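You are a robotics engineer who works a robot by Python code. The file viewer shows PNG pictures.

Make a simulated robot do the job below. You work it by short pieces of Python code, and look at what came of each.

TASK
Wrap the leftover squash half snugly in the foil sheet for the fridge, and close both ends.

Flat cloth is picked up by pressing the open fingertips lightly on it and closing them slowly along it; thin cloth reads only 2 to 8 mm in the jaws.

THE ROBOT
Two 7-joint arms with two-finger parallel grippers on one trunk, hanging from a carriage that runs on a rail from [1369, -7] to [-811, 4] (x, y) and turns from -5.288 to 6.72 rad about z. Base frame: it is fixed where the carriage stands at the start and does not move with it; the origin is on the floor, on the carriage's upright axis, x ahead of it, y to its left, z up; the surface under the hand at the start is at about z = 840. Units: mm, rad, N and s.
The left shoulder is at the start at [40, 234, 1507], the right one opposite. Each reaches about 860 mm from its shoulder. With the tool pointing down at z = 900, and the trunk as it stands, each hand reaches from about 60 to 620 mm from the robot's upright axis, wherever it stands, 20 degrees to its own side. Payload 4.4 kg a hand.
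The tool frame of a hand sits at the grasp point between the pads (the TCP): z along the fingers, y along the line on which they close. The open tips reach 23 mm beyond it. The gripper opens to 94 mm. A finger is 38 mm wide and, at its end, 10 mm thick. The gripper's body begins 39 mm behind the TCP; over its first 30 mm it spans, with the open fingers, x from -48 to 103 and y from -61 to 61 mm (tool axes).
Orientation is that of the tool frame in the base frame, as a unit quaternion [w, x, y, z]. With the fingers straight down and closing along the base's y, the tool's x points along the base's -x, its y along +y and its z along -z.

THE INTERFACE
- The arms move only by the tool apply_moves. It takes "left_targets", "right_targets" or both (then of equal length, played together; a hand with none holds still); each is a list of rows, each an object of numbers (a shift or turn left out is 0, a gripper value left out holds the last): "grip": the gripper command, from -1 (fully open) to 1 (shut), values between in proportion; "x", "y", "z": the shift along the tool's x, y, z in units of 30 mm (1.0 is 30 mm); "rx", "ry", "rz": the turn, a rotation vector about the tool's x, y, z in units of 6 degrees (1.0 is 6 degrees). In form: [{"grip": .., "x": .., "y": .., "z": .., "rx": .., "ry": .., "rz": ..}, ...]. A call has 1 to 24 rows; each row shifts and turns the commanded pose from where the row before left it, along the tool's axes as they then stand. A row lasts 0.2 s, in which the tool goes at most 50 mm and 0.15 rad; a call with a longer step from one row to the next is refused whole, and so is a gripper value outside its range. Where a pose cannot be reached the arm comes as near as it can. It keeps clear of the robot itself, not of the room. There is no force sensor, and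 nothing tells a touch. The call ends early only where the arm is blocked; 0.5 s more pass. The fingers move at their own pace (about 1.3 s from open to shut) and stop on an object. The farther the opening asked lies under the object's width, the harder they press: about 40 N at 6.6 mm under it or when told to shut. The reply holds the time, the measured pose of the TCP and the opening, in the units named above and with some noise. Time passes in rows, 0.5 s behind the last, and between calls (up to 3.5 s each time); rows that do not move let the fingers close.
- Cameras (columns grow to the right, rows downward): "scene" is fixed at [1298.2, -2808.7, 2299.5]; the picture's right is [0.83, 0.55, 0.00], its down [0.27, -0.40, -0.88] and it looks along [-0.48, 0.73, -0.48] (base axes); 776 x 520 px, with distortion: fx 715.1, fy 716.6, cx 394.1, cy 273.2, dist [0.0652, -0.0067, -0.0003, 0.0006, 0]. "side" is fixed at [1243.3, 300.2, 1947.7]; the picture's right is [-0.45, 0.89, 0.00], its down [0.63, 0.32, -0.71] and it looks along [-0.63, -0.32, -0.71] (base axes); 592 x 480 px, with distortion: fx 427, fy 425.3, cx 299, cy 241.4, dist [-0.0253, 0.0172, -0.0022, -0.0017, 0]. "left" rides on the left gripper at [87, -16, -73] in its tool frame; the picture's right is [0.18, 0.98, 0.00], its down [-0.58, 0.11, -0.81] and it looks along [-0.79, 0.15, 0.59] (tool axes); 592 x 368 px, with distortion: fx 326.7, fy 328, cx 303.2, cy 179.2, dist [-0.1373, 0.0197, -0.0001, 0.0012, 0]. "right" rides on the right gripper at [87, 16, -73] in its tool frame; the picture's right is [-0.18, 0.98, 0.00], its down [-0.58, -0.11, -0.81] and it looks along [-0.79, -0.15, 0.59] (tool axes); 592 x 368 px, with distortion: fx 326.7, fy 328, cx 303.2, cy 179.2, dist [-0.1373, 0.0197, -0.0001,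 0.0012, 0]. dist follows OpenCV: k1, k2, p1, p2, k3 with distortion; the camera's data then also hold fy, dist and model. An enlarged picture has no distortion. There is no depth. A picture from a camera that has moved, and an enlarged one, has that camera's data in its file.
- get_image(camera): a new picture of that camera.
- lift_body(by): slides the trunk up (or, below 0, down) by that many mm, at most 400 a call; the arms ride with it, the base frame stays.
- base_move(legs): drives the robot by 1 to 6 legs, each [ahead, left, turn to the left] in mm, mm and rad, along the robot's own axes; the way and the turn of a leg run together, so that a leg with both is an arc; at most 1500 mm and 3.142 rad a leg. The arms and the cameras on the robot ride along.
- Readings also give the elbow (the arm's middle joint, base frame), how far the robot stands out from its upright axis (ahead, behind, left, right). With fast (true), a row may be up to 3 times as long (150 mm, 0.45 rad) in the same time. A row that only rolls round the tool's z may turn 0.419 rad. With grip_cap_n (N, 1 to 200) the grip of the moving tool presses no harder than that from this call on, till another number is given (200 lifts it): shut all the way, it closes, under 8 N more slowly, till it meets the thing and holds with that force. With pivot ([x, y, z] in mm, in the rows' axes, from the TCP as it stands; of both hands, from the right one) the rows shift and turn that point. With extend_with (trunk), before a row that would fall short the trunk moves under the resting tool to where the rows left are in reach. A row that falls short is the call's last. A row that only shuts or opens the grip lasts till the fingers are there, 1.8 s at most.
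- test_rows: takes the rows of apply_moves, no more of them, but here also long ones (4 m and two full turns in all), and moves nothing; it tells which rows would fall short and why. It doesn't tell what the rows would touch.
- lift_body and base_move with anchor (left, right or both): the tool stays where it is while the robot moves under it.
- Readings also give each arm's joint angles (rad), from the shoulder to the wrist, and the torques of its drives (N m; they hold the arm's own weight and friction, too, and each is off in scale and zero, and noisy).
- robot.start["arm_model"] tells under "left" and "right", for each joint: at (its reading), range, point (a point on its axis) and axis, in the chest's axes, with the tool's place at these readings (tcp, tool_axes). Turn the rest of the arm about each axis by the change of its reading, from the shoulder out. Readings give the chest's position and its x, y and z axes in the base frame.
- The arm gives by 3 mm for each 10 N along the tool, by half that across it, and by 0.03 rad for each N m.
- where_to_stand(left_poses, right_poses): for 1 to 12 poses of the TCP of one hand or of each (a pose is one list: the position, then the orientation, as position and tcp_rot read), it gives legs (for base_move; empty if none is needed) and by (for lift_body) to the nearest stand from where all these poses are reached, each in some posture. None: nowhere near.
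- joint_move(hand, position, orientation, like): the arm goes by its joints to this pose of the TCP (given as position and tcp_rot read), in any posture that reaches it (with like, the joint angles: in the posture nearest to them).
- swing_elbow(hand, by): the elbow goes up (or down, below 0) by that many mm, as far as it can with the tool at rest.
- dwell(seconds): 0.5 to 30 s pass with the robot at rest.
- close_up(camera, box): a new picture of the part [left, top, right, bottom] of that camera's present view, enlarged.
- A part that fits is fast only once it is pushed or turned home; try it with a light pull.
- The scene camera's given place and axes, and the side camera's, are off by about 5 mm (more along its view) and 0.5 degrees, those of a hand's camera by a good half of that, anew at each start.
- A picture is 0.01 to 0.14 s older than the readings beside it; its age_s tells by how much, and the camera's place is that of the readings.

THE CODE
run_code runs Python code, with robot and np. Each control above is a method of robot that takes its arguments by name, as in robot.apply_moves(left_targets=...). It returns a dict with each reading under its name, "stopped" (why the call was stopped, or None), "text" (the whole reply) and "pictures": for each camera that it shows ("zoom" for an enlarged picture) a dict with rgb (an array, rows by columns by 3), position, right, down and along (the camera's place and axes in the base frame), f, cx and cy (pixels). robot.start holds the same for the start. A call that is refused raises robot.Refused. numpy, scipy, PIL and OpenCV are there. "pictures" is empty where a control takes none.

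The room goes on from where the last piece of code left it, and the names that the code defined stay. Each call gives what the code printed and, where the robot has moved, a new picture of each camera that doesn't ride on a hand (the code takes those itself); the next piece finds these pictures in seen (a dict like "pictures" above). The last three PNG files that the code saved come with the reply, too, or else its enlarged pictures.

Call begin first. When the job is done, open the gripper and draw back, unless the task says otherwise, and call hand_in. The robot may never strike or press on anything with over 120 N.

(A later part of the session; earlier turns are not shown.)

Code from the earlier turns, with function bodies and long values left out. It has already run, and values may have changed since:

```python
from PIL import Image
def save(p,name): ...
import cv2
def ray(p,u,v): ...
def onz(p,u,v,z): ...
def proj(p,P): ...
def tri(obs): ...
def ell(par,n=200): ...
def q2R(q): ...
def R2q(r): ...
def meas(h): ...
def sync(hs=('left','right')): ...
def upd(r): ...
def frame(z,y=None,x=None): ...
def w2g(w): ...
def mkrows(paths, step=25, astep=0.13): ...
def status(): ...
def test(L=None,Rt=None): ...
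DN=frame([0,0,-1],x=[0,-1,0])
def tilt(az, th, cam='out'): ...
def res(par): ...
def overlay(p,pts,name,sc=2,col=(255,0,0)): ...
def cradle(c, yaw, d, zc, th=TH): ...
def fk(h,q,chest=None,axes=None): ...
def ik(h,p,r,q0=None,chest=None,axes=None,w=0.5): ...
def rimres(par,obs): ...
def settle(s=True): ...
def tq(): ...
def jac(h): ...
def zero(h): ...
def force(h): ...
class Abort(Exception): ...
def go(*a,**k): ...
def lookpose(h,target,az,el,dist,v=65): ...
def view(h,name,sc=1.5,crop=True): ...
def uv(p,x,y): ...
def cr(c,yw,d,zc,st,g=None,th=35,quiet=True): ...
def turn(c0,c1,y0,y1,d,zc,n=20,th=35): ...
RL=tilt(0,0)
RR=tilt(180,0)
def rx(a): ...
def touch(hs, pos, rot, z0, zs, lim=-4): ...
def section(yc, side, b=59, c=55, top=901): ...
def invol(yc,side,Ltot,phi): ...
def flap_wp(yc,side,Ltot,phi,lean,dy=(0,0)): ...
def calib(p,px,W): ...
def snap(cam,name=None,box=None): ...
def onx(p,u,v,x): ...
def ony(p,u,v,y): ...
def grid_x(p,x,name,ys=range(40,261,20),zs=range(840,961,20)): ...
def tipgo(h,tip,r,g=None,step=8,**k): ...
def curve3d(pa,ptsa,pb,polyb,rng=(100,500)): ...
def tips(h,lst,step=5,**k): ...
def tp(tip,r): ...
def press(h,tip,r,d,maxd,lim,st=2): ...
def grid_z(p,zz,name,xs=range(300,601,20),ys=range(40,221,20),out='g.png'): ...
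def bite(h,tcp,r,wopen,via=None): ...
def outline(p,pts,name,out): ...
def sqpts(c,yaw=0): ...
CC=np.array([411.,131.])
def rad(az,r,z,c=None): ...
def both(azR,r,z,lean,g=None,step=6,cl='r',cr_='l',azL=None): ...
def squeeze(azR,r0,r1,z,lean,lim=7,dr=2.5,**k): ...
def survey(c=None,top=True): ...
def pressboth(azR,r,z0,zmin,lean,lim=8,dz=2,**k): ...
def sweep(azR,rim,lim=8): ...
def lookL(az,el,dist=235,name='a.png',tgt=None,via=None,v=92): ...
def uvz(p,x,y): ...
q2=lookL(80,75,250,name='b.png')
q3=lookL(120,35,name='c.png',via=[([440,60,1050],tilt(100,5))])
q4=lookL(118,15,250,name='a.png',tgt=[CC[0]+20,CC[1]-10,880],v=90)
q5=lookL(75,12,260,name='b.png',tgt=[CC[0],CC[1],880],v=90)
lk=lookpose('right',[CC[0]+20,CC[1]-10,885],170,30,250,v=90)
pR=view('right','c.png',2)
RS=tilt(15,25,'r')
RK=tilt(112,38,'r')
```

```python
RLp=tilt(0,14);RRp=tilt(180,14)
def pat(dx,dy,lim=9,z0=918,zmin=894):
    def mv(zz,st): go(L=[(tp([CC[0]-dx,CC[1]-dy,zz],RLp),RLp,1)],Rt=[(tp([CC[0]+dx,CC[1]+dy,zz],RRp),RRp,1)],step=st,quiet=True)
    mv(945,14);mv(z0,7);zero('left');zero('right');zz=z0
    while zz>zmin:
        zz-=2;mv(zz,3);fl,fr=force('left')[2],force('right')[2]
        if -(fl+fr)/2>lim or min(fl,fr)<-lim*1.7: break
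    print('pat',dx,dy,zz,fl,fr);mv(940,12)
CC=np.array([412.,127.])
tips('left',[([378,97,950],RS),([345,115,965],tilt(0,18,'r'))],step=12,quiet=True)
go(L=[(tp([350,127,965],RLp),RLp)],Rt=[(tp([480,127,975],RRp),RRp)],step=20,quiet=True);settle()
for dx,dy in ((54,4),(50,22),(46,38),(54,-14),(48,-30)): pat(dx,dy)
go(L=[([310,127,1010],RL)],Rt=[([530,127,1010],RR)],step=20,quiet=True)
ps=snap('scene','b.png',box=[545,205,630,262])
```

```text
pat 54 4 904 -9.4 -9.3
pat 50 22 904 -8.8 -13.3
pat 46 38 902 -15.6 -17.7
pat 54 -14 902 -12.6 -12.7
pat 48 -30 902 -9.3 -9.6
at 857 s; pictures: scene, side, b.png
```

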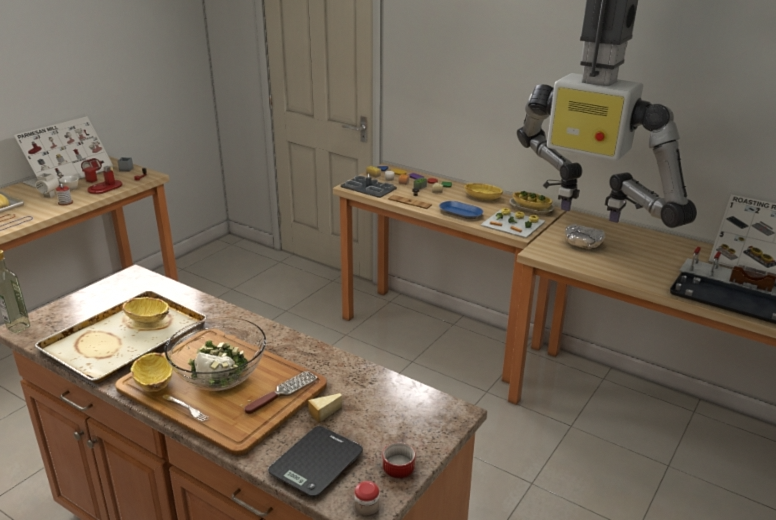

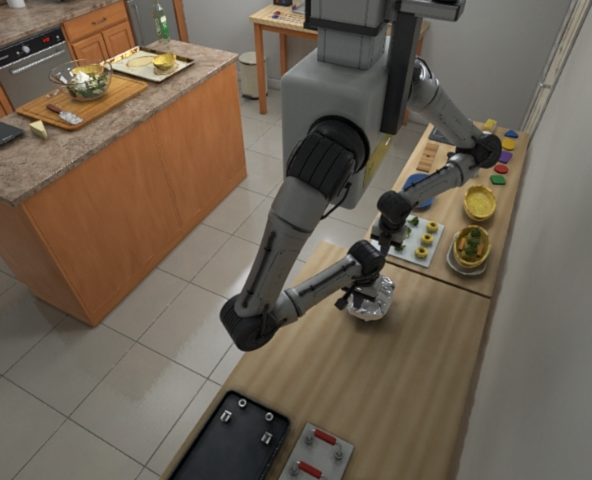

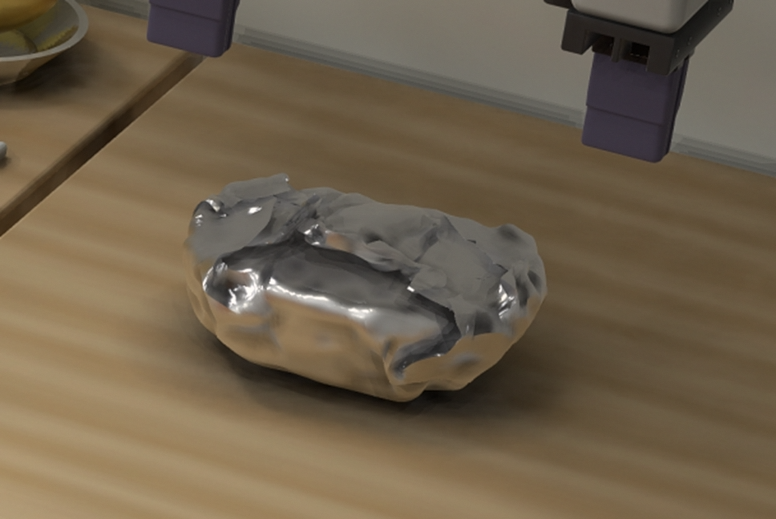

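```python
status()
snap('scene','fin_scene',[545,205,630,262])
import inspect
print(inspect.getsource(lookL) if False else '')
lookL(80,75,250,'fin_top')
```

```text
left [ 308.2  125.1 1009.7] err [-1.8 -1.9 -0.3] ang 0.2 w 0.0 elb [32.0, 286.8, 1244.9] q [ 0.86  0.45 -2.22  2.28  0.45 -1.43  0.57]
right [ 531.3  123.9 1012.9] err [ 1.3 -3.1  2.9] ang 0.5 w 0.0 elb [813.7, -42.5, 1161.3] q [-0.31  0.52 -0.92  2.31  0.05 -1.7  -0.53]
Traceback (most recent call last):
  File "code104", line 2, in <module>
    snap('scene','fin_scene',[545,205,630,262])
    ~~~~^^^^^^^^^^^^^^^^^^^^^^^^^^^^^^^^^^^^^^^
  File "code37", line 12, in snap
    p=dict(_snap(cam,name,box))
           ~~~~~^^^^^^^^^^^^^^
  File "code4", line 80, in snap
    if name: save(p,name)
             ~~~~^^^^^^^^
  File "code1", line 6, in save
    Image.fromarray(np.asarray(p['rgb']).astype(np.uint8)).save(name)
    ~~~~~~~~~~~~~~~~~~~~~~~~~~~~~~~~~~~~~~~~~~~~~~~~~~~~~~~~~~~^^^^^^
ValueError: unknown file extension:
at 857 s; pictures: 895_zoom.png
```

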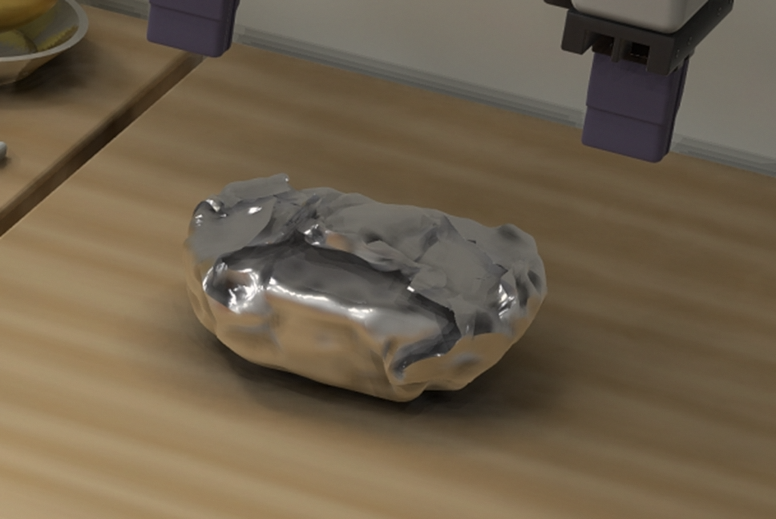

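```python
lookL(80,75,250,'fin_top.png')
snap('side','fin_side.png',[230,130,400,270])
status()
```

```text
left [ 413.2  112.4 1029.5] err [ 0.2 -0.8  0.6] ang 0.5 w 93.8 elb [129.9, 243.4, 1179.5] q [ 0.61  0.2  -1.78  2.    0.97 -1.75  1.34]
right [ 531.9  126.3 1011.4] err [ 1.9 -0.7  1.4] ang 0.7 w 0.0 elb [814.4, -44.0, 1162.9] q [-0.31  0.53 -0.92  2.31  0.05 -1.7  -0.53]
at 860 s; pictures: scene, side, fin_top.png, fin_side.png
```

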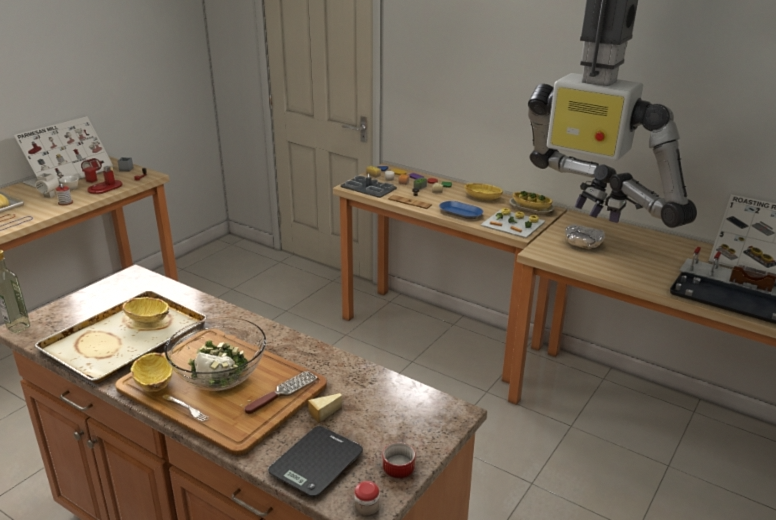

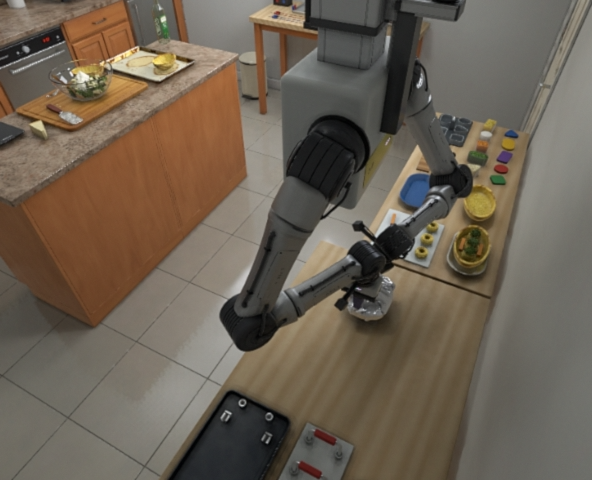

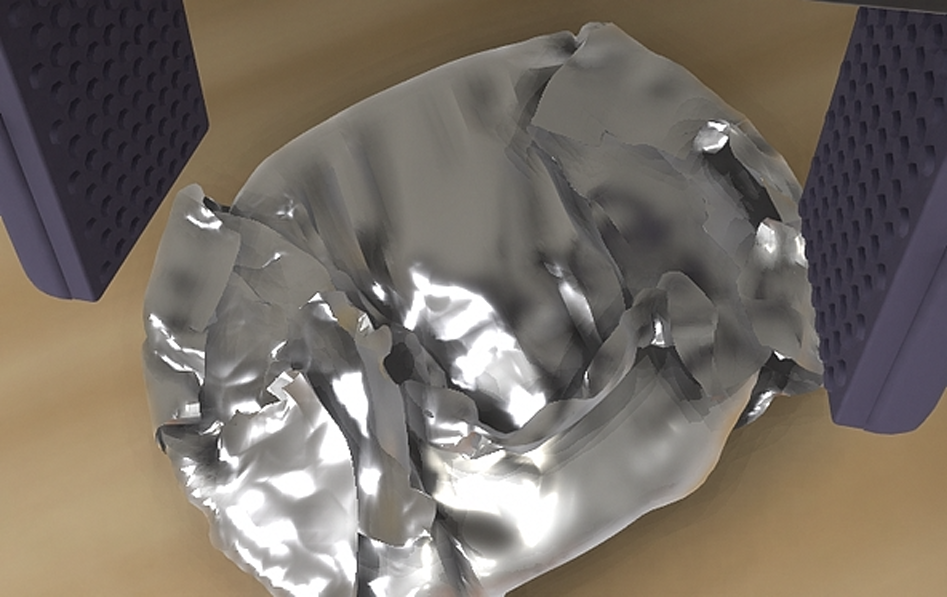

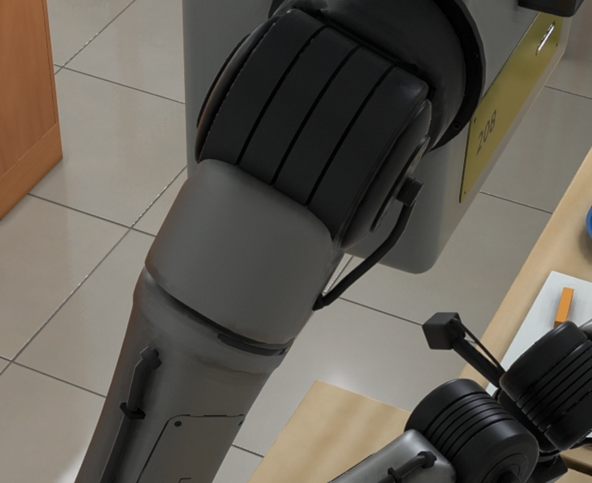

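```python
lookL(0,40,260,'fin_a.png')
lookL(50,35,260,'fin_b.png')
lookL(100,35,260,'fin_c.png')
status()
```

```text
left [425.9  18.8 994.1] err [-1.3 -1.4  0.6] ang 0.2 w 94.0 elb [106.0, 16.3, 1118.3] q [-0.04  0.27 -1.73  2.02 -0.37 -1.81  1.69]
right [ 533.   125.3 1012.3] err [ 3.  -1.7  2.3] ang 0.5 w 0.0 elb [811.4, -40.6, 1162.6] q [-0.31  0.52 -0.92  2.31  0.05 -1.7  -0.53]
at 868 s; pictures: scene, side, fin_a.png, fin_b.png, fin_c.png
```

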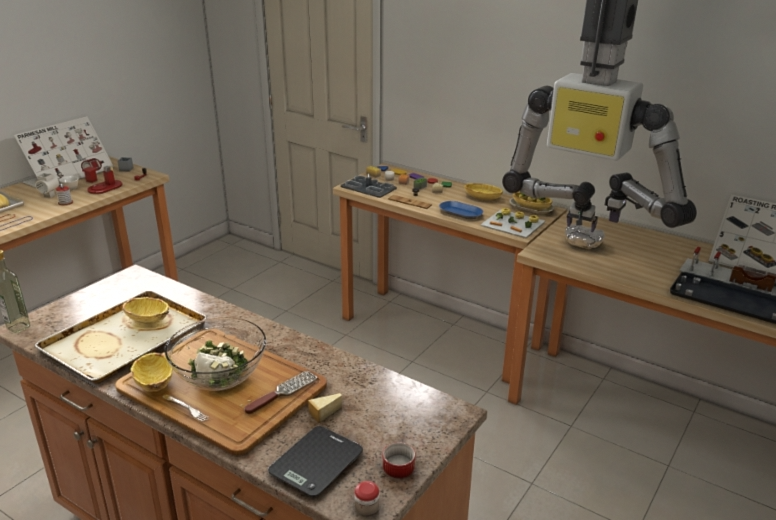

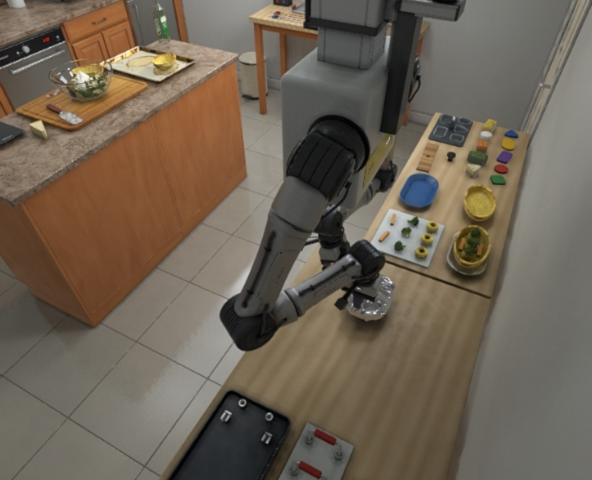

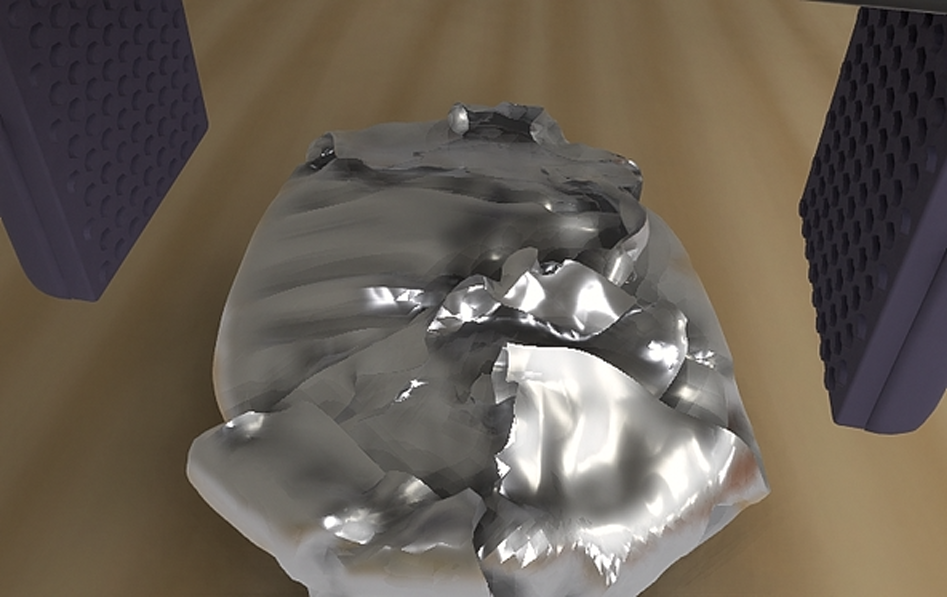

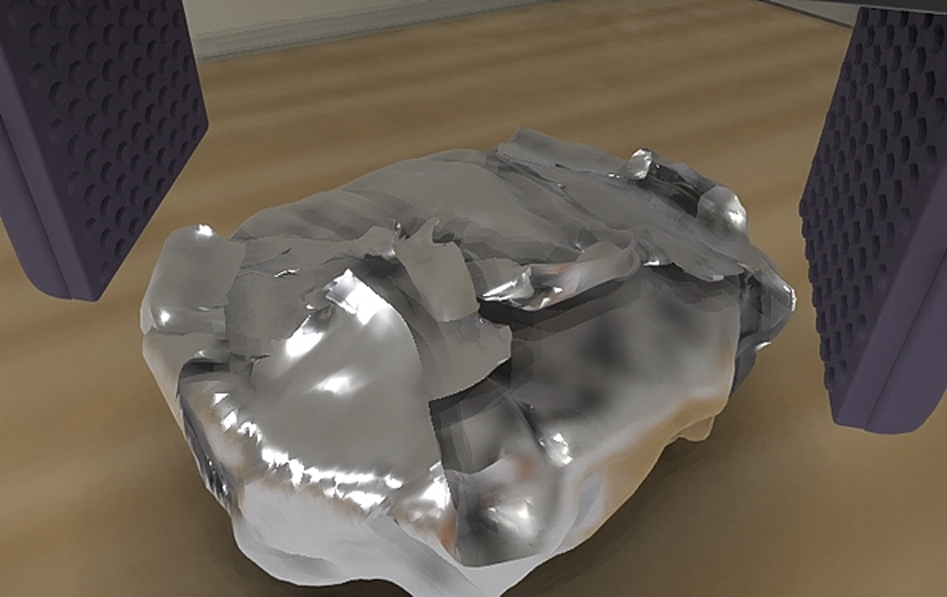

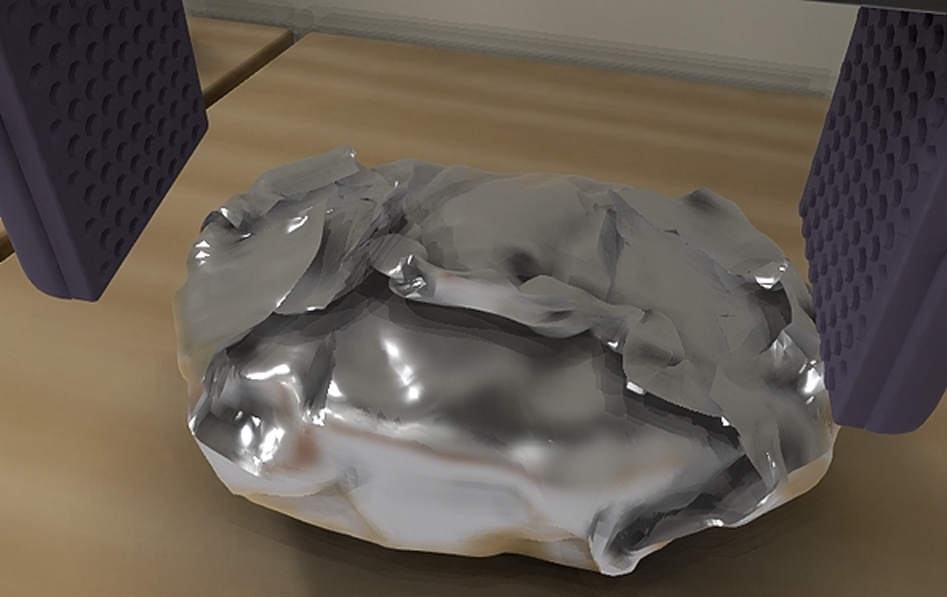

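```python
go(L=[([400,60,1010],RL,1)],step=20,quiet=True)
settle(False)
for (x,y) in [(398,96),(430,96)]:
    tipgo('left',[x,y,940],RL,1,step=14,quiet=True)
    e=press('left',[x,y,922],RL,[0,0,-1],24,7)
    tipgo('left',[x,y,940],RL,1,step=8,quiet=True)
go(L=[([410,70,1010],RL,1)],step=20,quiet=True)
snap('scene','fin_scene.png',[545,205,630,262])
pA=lookL(100,35,260,'fin_c.png')
pB=lookL(50,35,260,'fin_b.png')
```

```text
left pressed to [398.  96. 906.] f 13.4
left pressed to [430.  96. 908.] f 8.6
at 894 s; pictures: scene, side, fin_scene.png, fin_c.png, fin_b.png
```

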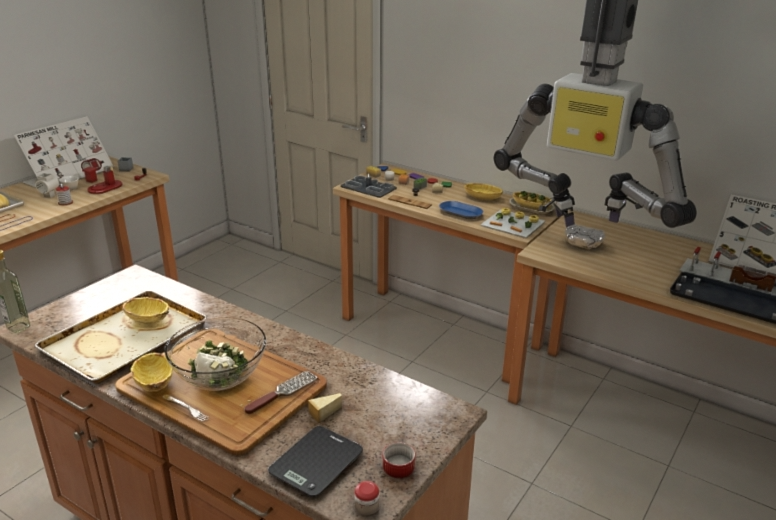

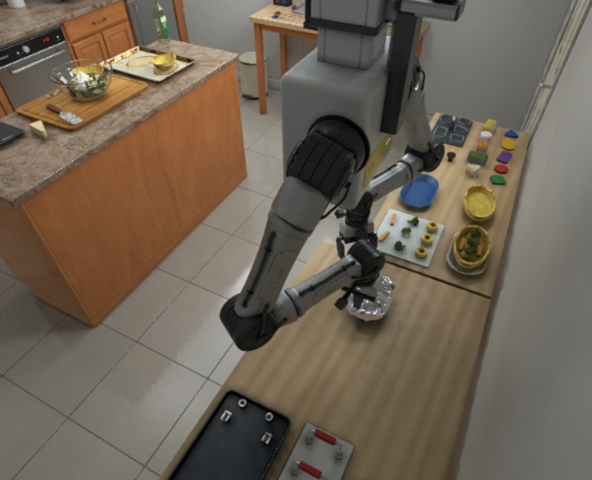

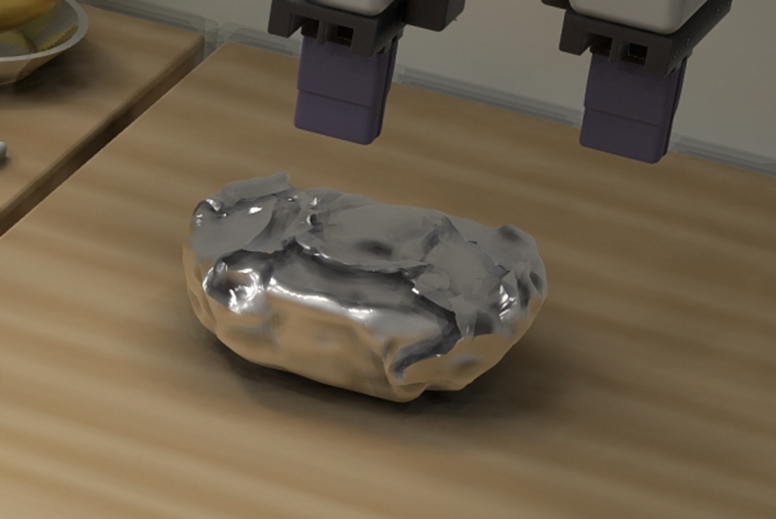

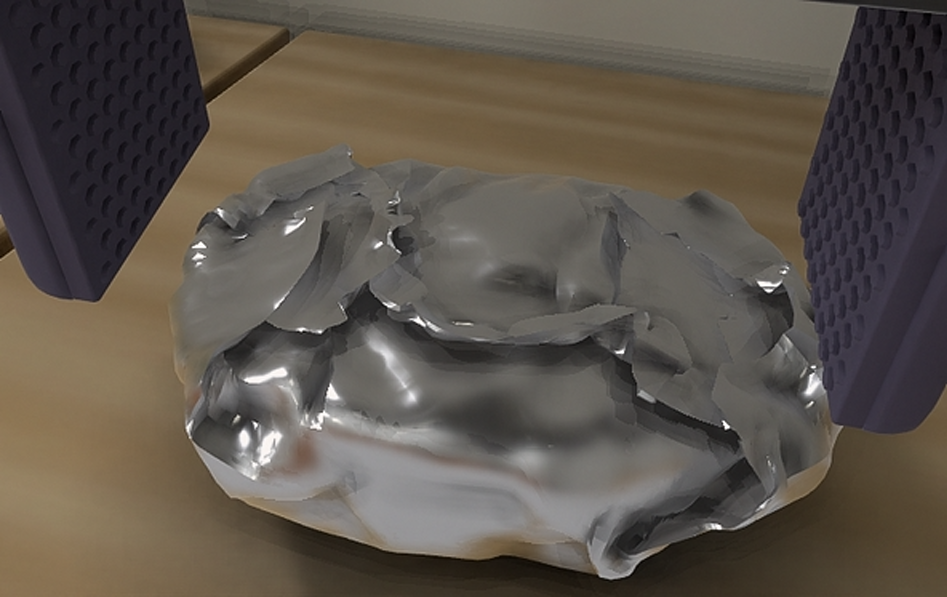

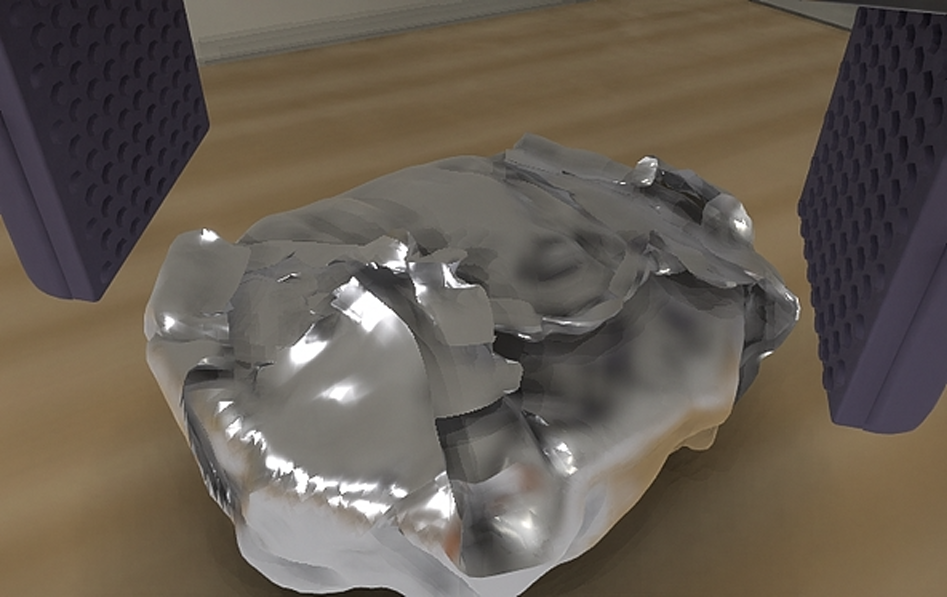

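```python
go(L=[([368,80,1000],RL,1)],step=20,quiet=True)
settle(False)
for (x,y) in [(368,98)]:
    tipgo('left',[x,y,940],RL,1,step=14,quiet=True)
    e=press('left',[x,y,922],RL,[0,0,-1],24,6)
    tipgo('left',[x,y,945],RL,1,step=8,quiet=True)
go(L=[([290,110,1060],RL,-1)],step=20,quiet=True)
def lookR(az,el,dist=250,name='a.png',v=92):
    lk=lookpose('right',[CC[0],CC[1],885],az,el,dist,v=v)
    print(lk[0].round())
    go(Rt=[(lk[0],lk[1],-1)],step=22,quiet=True);settle(False)
    p=snap('right',None,box=[150,0,450,200]);im=np.ascontiguousarray(p['rgb'][::-1,::-1]).astype(np.uint8)
    Image.fromarray(cv2.resize(im,None,fx=1.6,fy=1.6,interpolation=cv2.INTER_CUBIC)).save(name);return p
lookR(180,35,270,'fr_a.png')
lookR(135,30,280,'fr_b.png')
status()
```

```text
left pressed to [368.  98. 908.] f 6.6
[528. 125. 994.]
[506.  32. 989.]
left [ 289.6  110.7 1061.2] err [-0.4  0.7  1.2] ang 0.4 w 93.7 elb [-5.3, 249.2, 1239.7] q [ 0.77  0.57 -2.1   2.46  0.42 -1.6   0.48]
right [506.6  29.9 992.3] err [ 1.  -1.7  3.3] ang 0.3 w 93.5 elb [794.0, -203.8, 1245.1] q [-0.86  0.45 -0.7   2.26 -0.24 -0.98 -0.1 ]
at 910 s; pictures: scene, side, fr_a.png, fr_b.png
```

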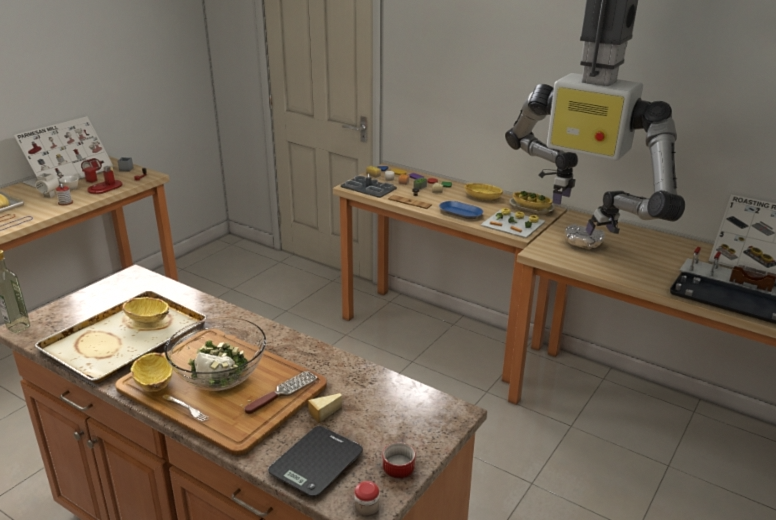

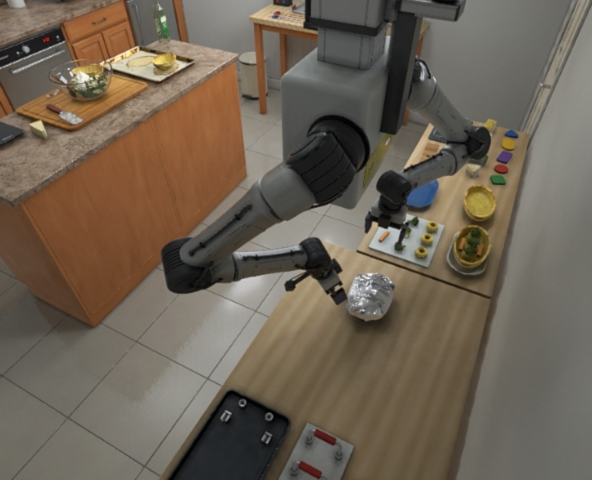

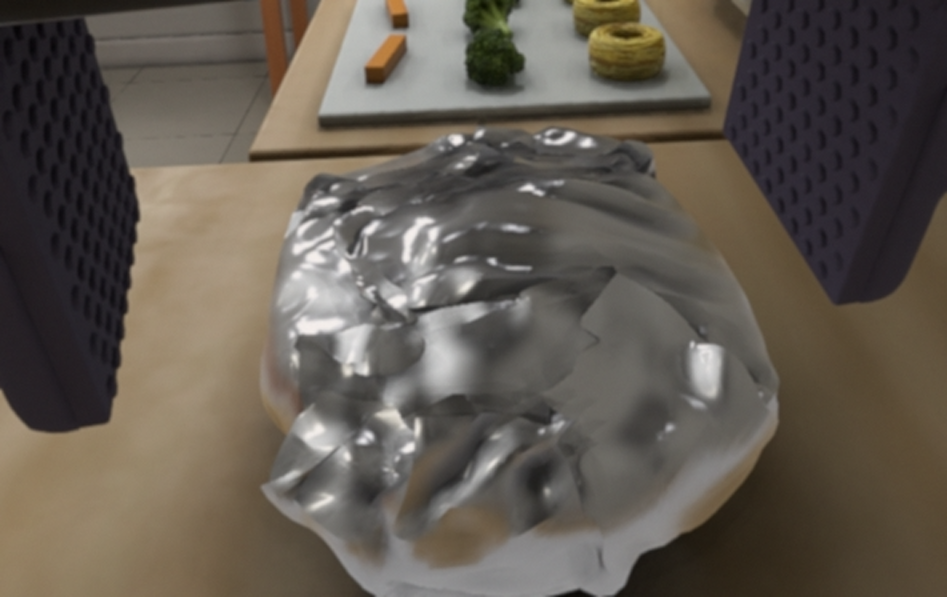

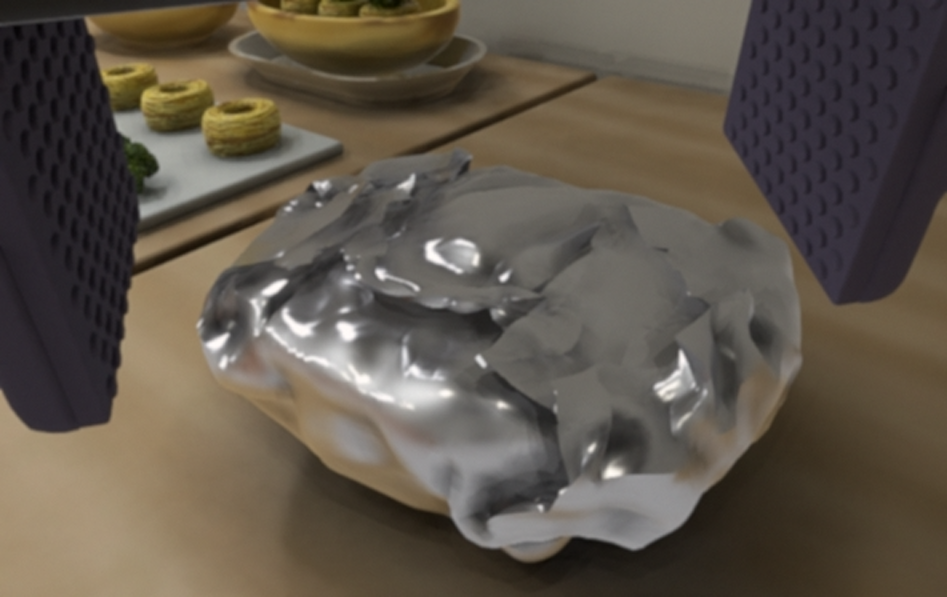

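```python
go(L=[([270,90,1100],RL,-1)],Rt=[([570,70,1100],RR,-1)],step=18,quiet=True)
r=robot.dwell(seconds=8)
status()
snap('scene','fin_scene.png',[545,205,630,262])
snap('side','fin_side.png',[320,255,425,340])
```

```text
ABORT at rows 0 of 8 time_s: 910.8
left_position: [281.7, 102.5, 1074.7]
left_tcp_rot: [0.002, 0.003, 1.0, -0.001]
left_grip_width: 93.7
left_joint angles: [0.78, 0.583, -2.119, 2.513, 0.407, -1.634, 0.504]
left_joint torques: [7.56, 2.75, 2.4, 7.73, -0.01, -0.01, 0.04]
left_elbow: [-10.4, 254.6, 1244.3]
left hand out of reach, approached as far as the arm can: row 4 (row 4: joint 4 at its end (1 is at the shoulder); short by 7.0 mm and 0.0 rad)
right_position: [540.9, 48.3, 1046.9]
right_tcp_rot: [-0.029, 0.983, -0.156, -0.094]
right_grip_width: 93.5
right_joint angles: [-0.738, 0.56, -0.768, 2.475, -0.145, -1.40
left [ 281.7  102.5 1074.7] err [ 11.7  12.5 -25.3] ang 0.4 w 93.7 elb [-10.4, 254.6, 1244.3] q [ 0.78  0.58 -2.12  2.51  0.41 -1.63  0.5 ]
right [ 540.9   48.3 1046.9] err [-29.1 -21.7 -53.1] ang 21.3 w 93.5 elb [828.0, -162.8, 1229.5] q [-0.74  0.56 -0.77  2.48 -0.14 -1.4  -0.35]
Traceback (most recent call last):
  File "code110", line 1, in <module>
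    go(L=[([270,90,1100],RL,-1)],Rt=[([570,70,1100],RR,-1)],step=18,quiet=True)
    ~~^^^^^^^^^^^^^^^^^^^^^^^^^^^^^^^^^^^^^^^^^^^^^^^^^^^^^^^^^^^^^^^^^^^^^^^^^
  File "code19", line 6, in go
    if not ok: raise Abort()
               ^^^^^^^^^^^^^
Abort
at 911 s; pictures: scene, side
```

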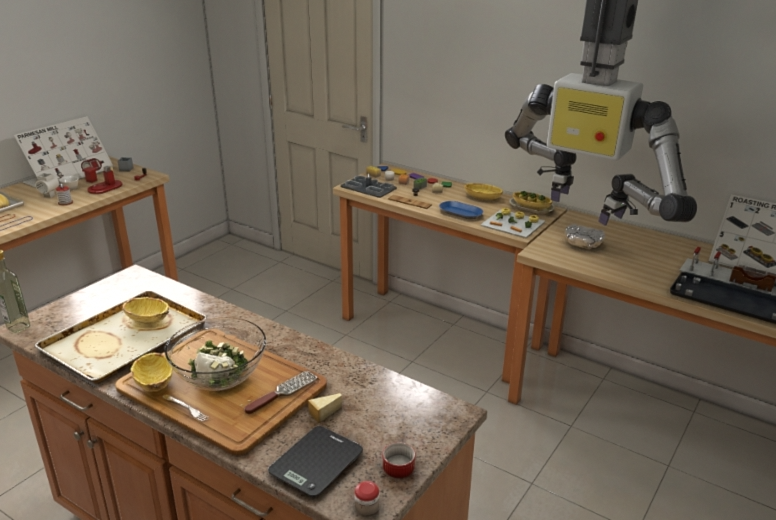

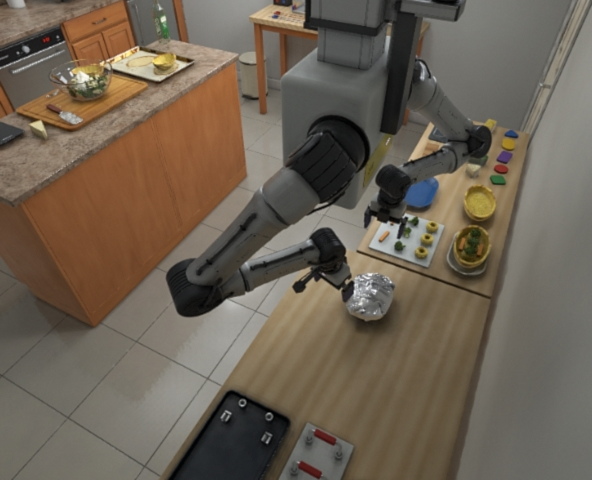

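```python
r=robot.lift_body(by=80);print(r['stopped'],r['left_position'],r['right_position'])
r=robot.dwell(seconds=8)
print(r['left_position'],r['left_grip_width'],r['right_position'],r['right_grip_width'])
snap('scene','fin_scene.png',[545,205,630,262])
snap('side','fin_side.png',[320,255,425,340])
Image.fromarray(np.asarray(robot.start['pictures']['side']['rgb']).astype(np.uint8)).save('start_side.png')
```

```text
None [283.5, 101.7, 1153.8] [539.1, 49.4, 1126.5]
[283.5, 103.6, 1154.4] 93.7 [539.2, 49.3, 1126.9] 93.5
at 920 s; pictures: scene, side, fin_scene.png, fin_side.png, start_side.png
```

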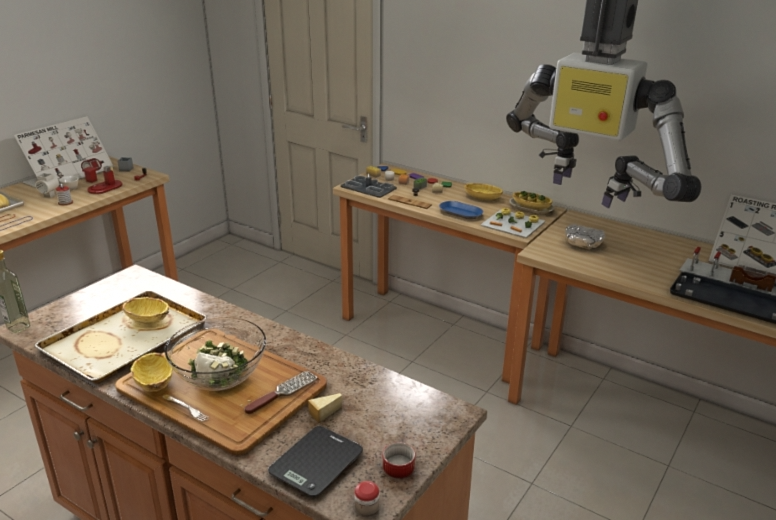

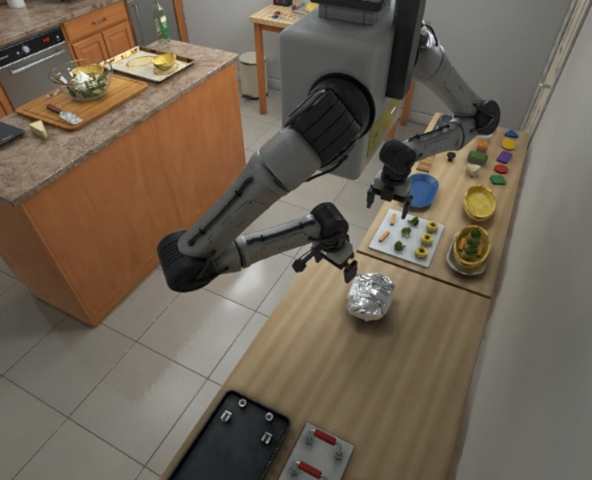

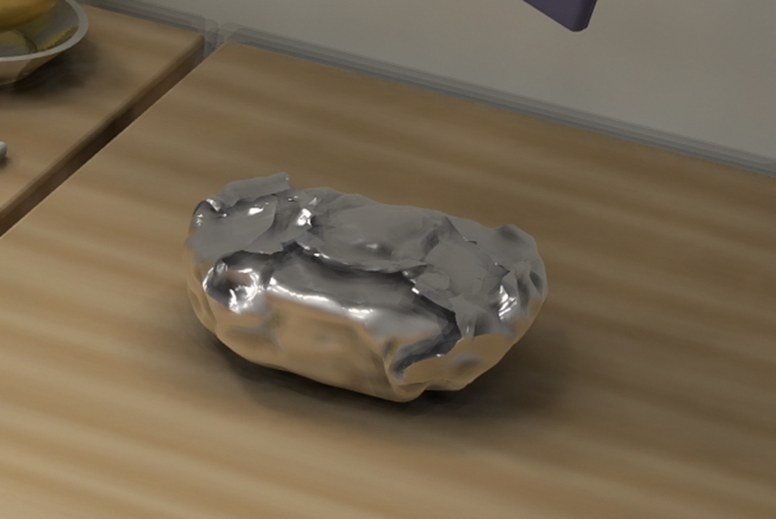

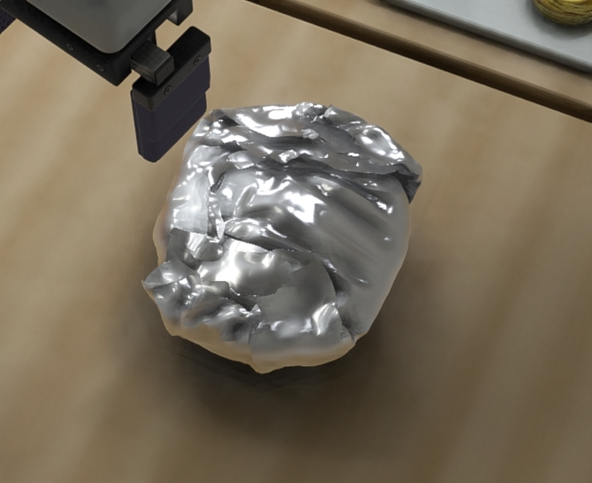

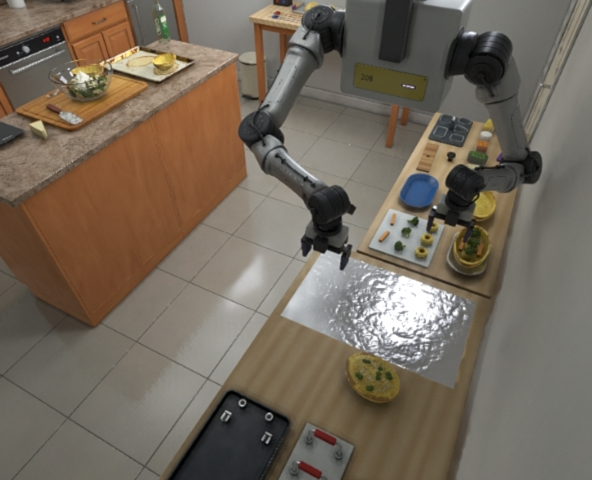

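Request:
hand_in()

```text
Handed in.
```

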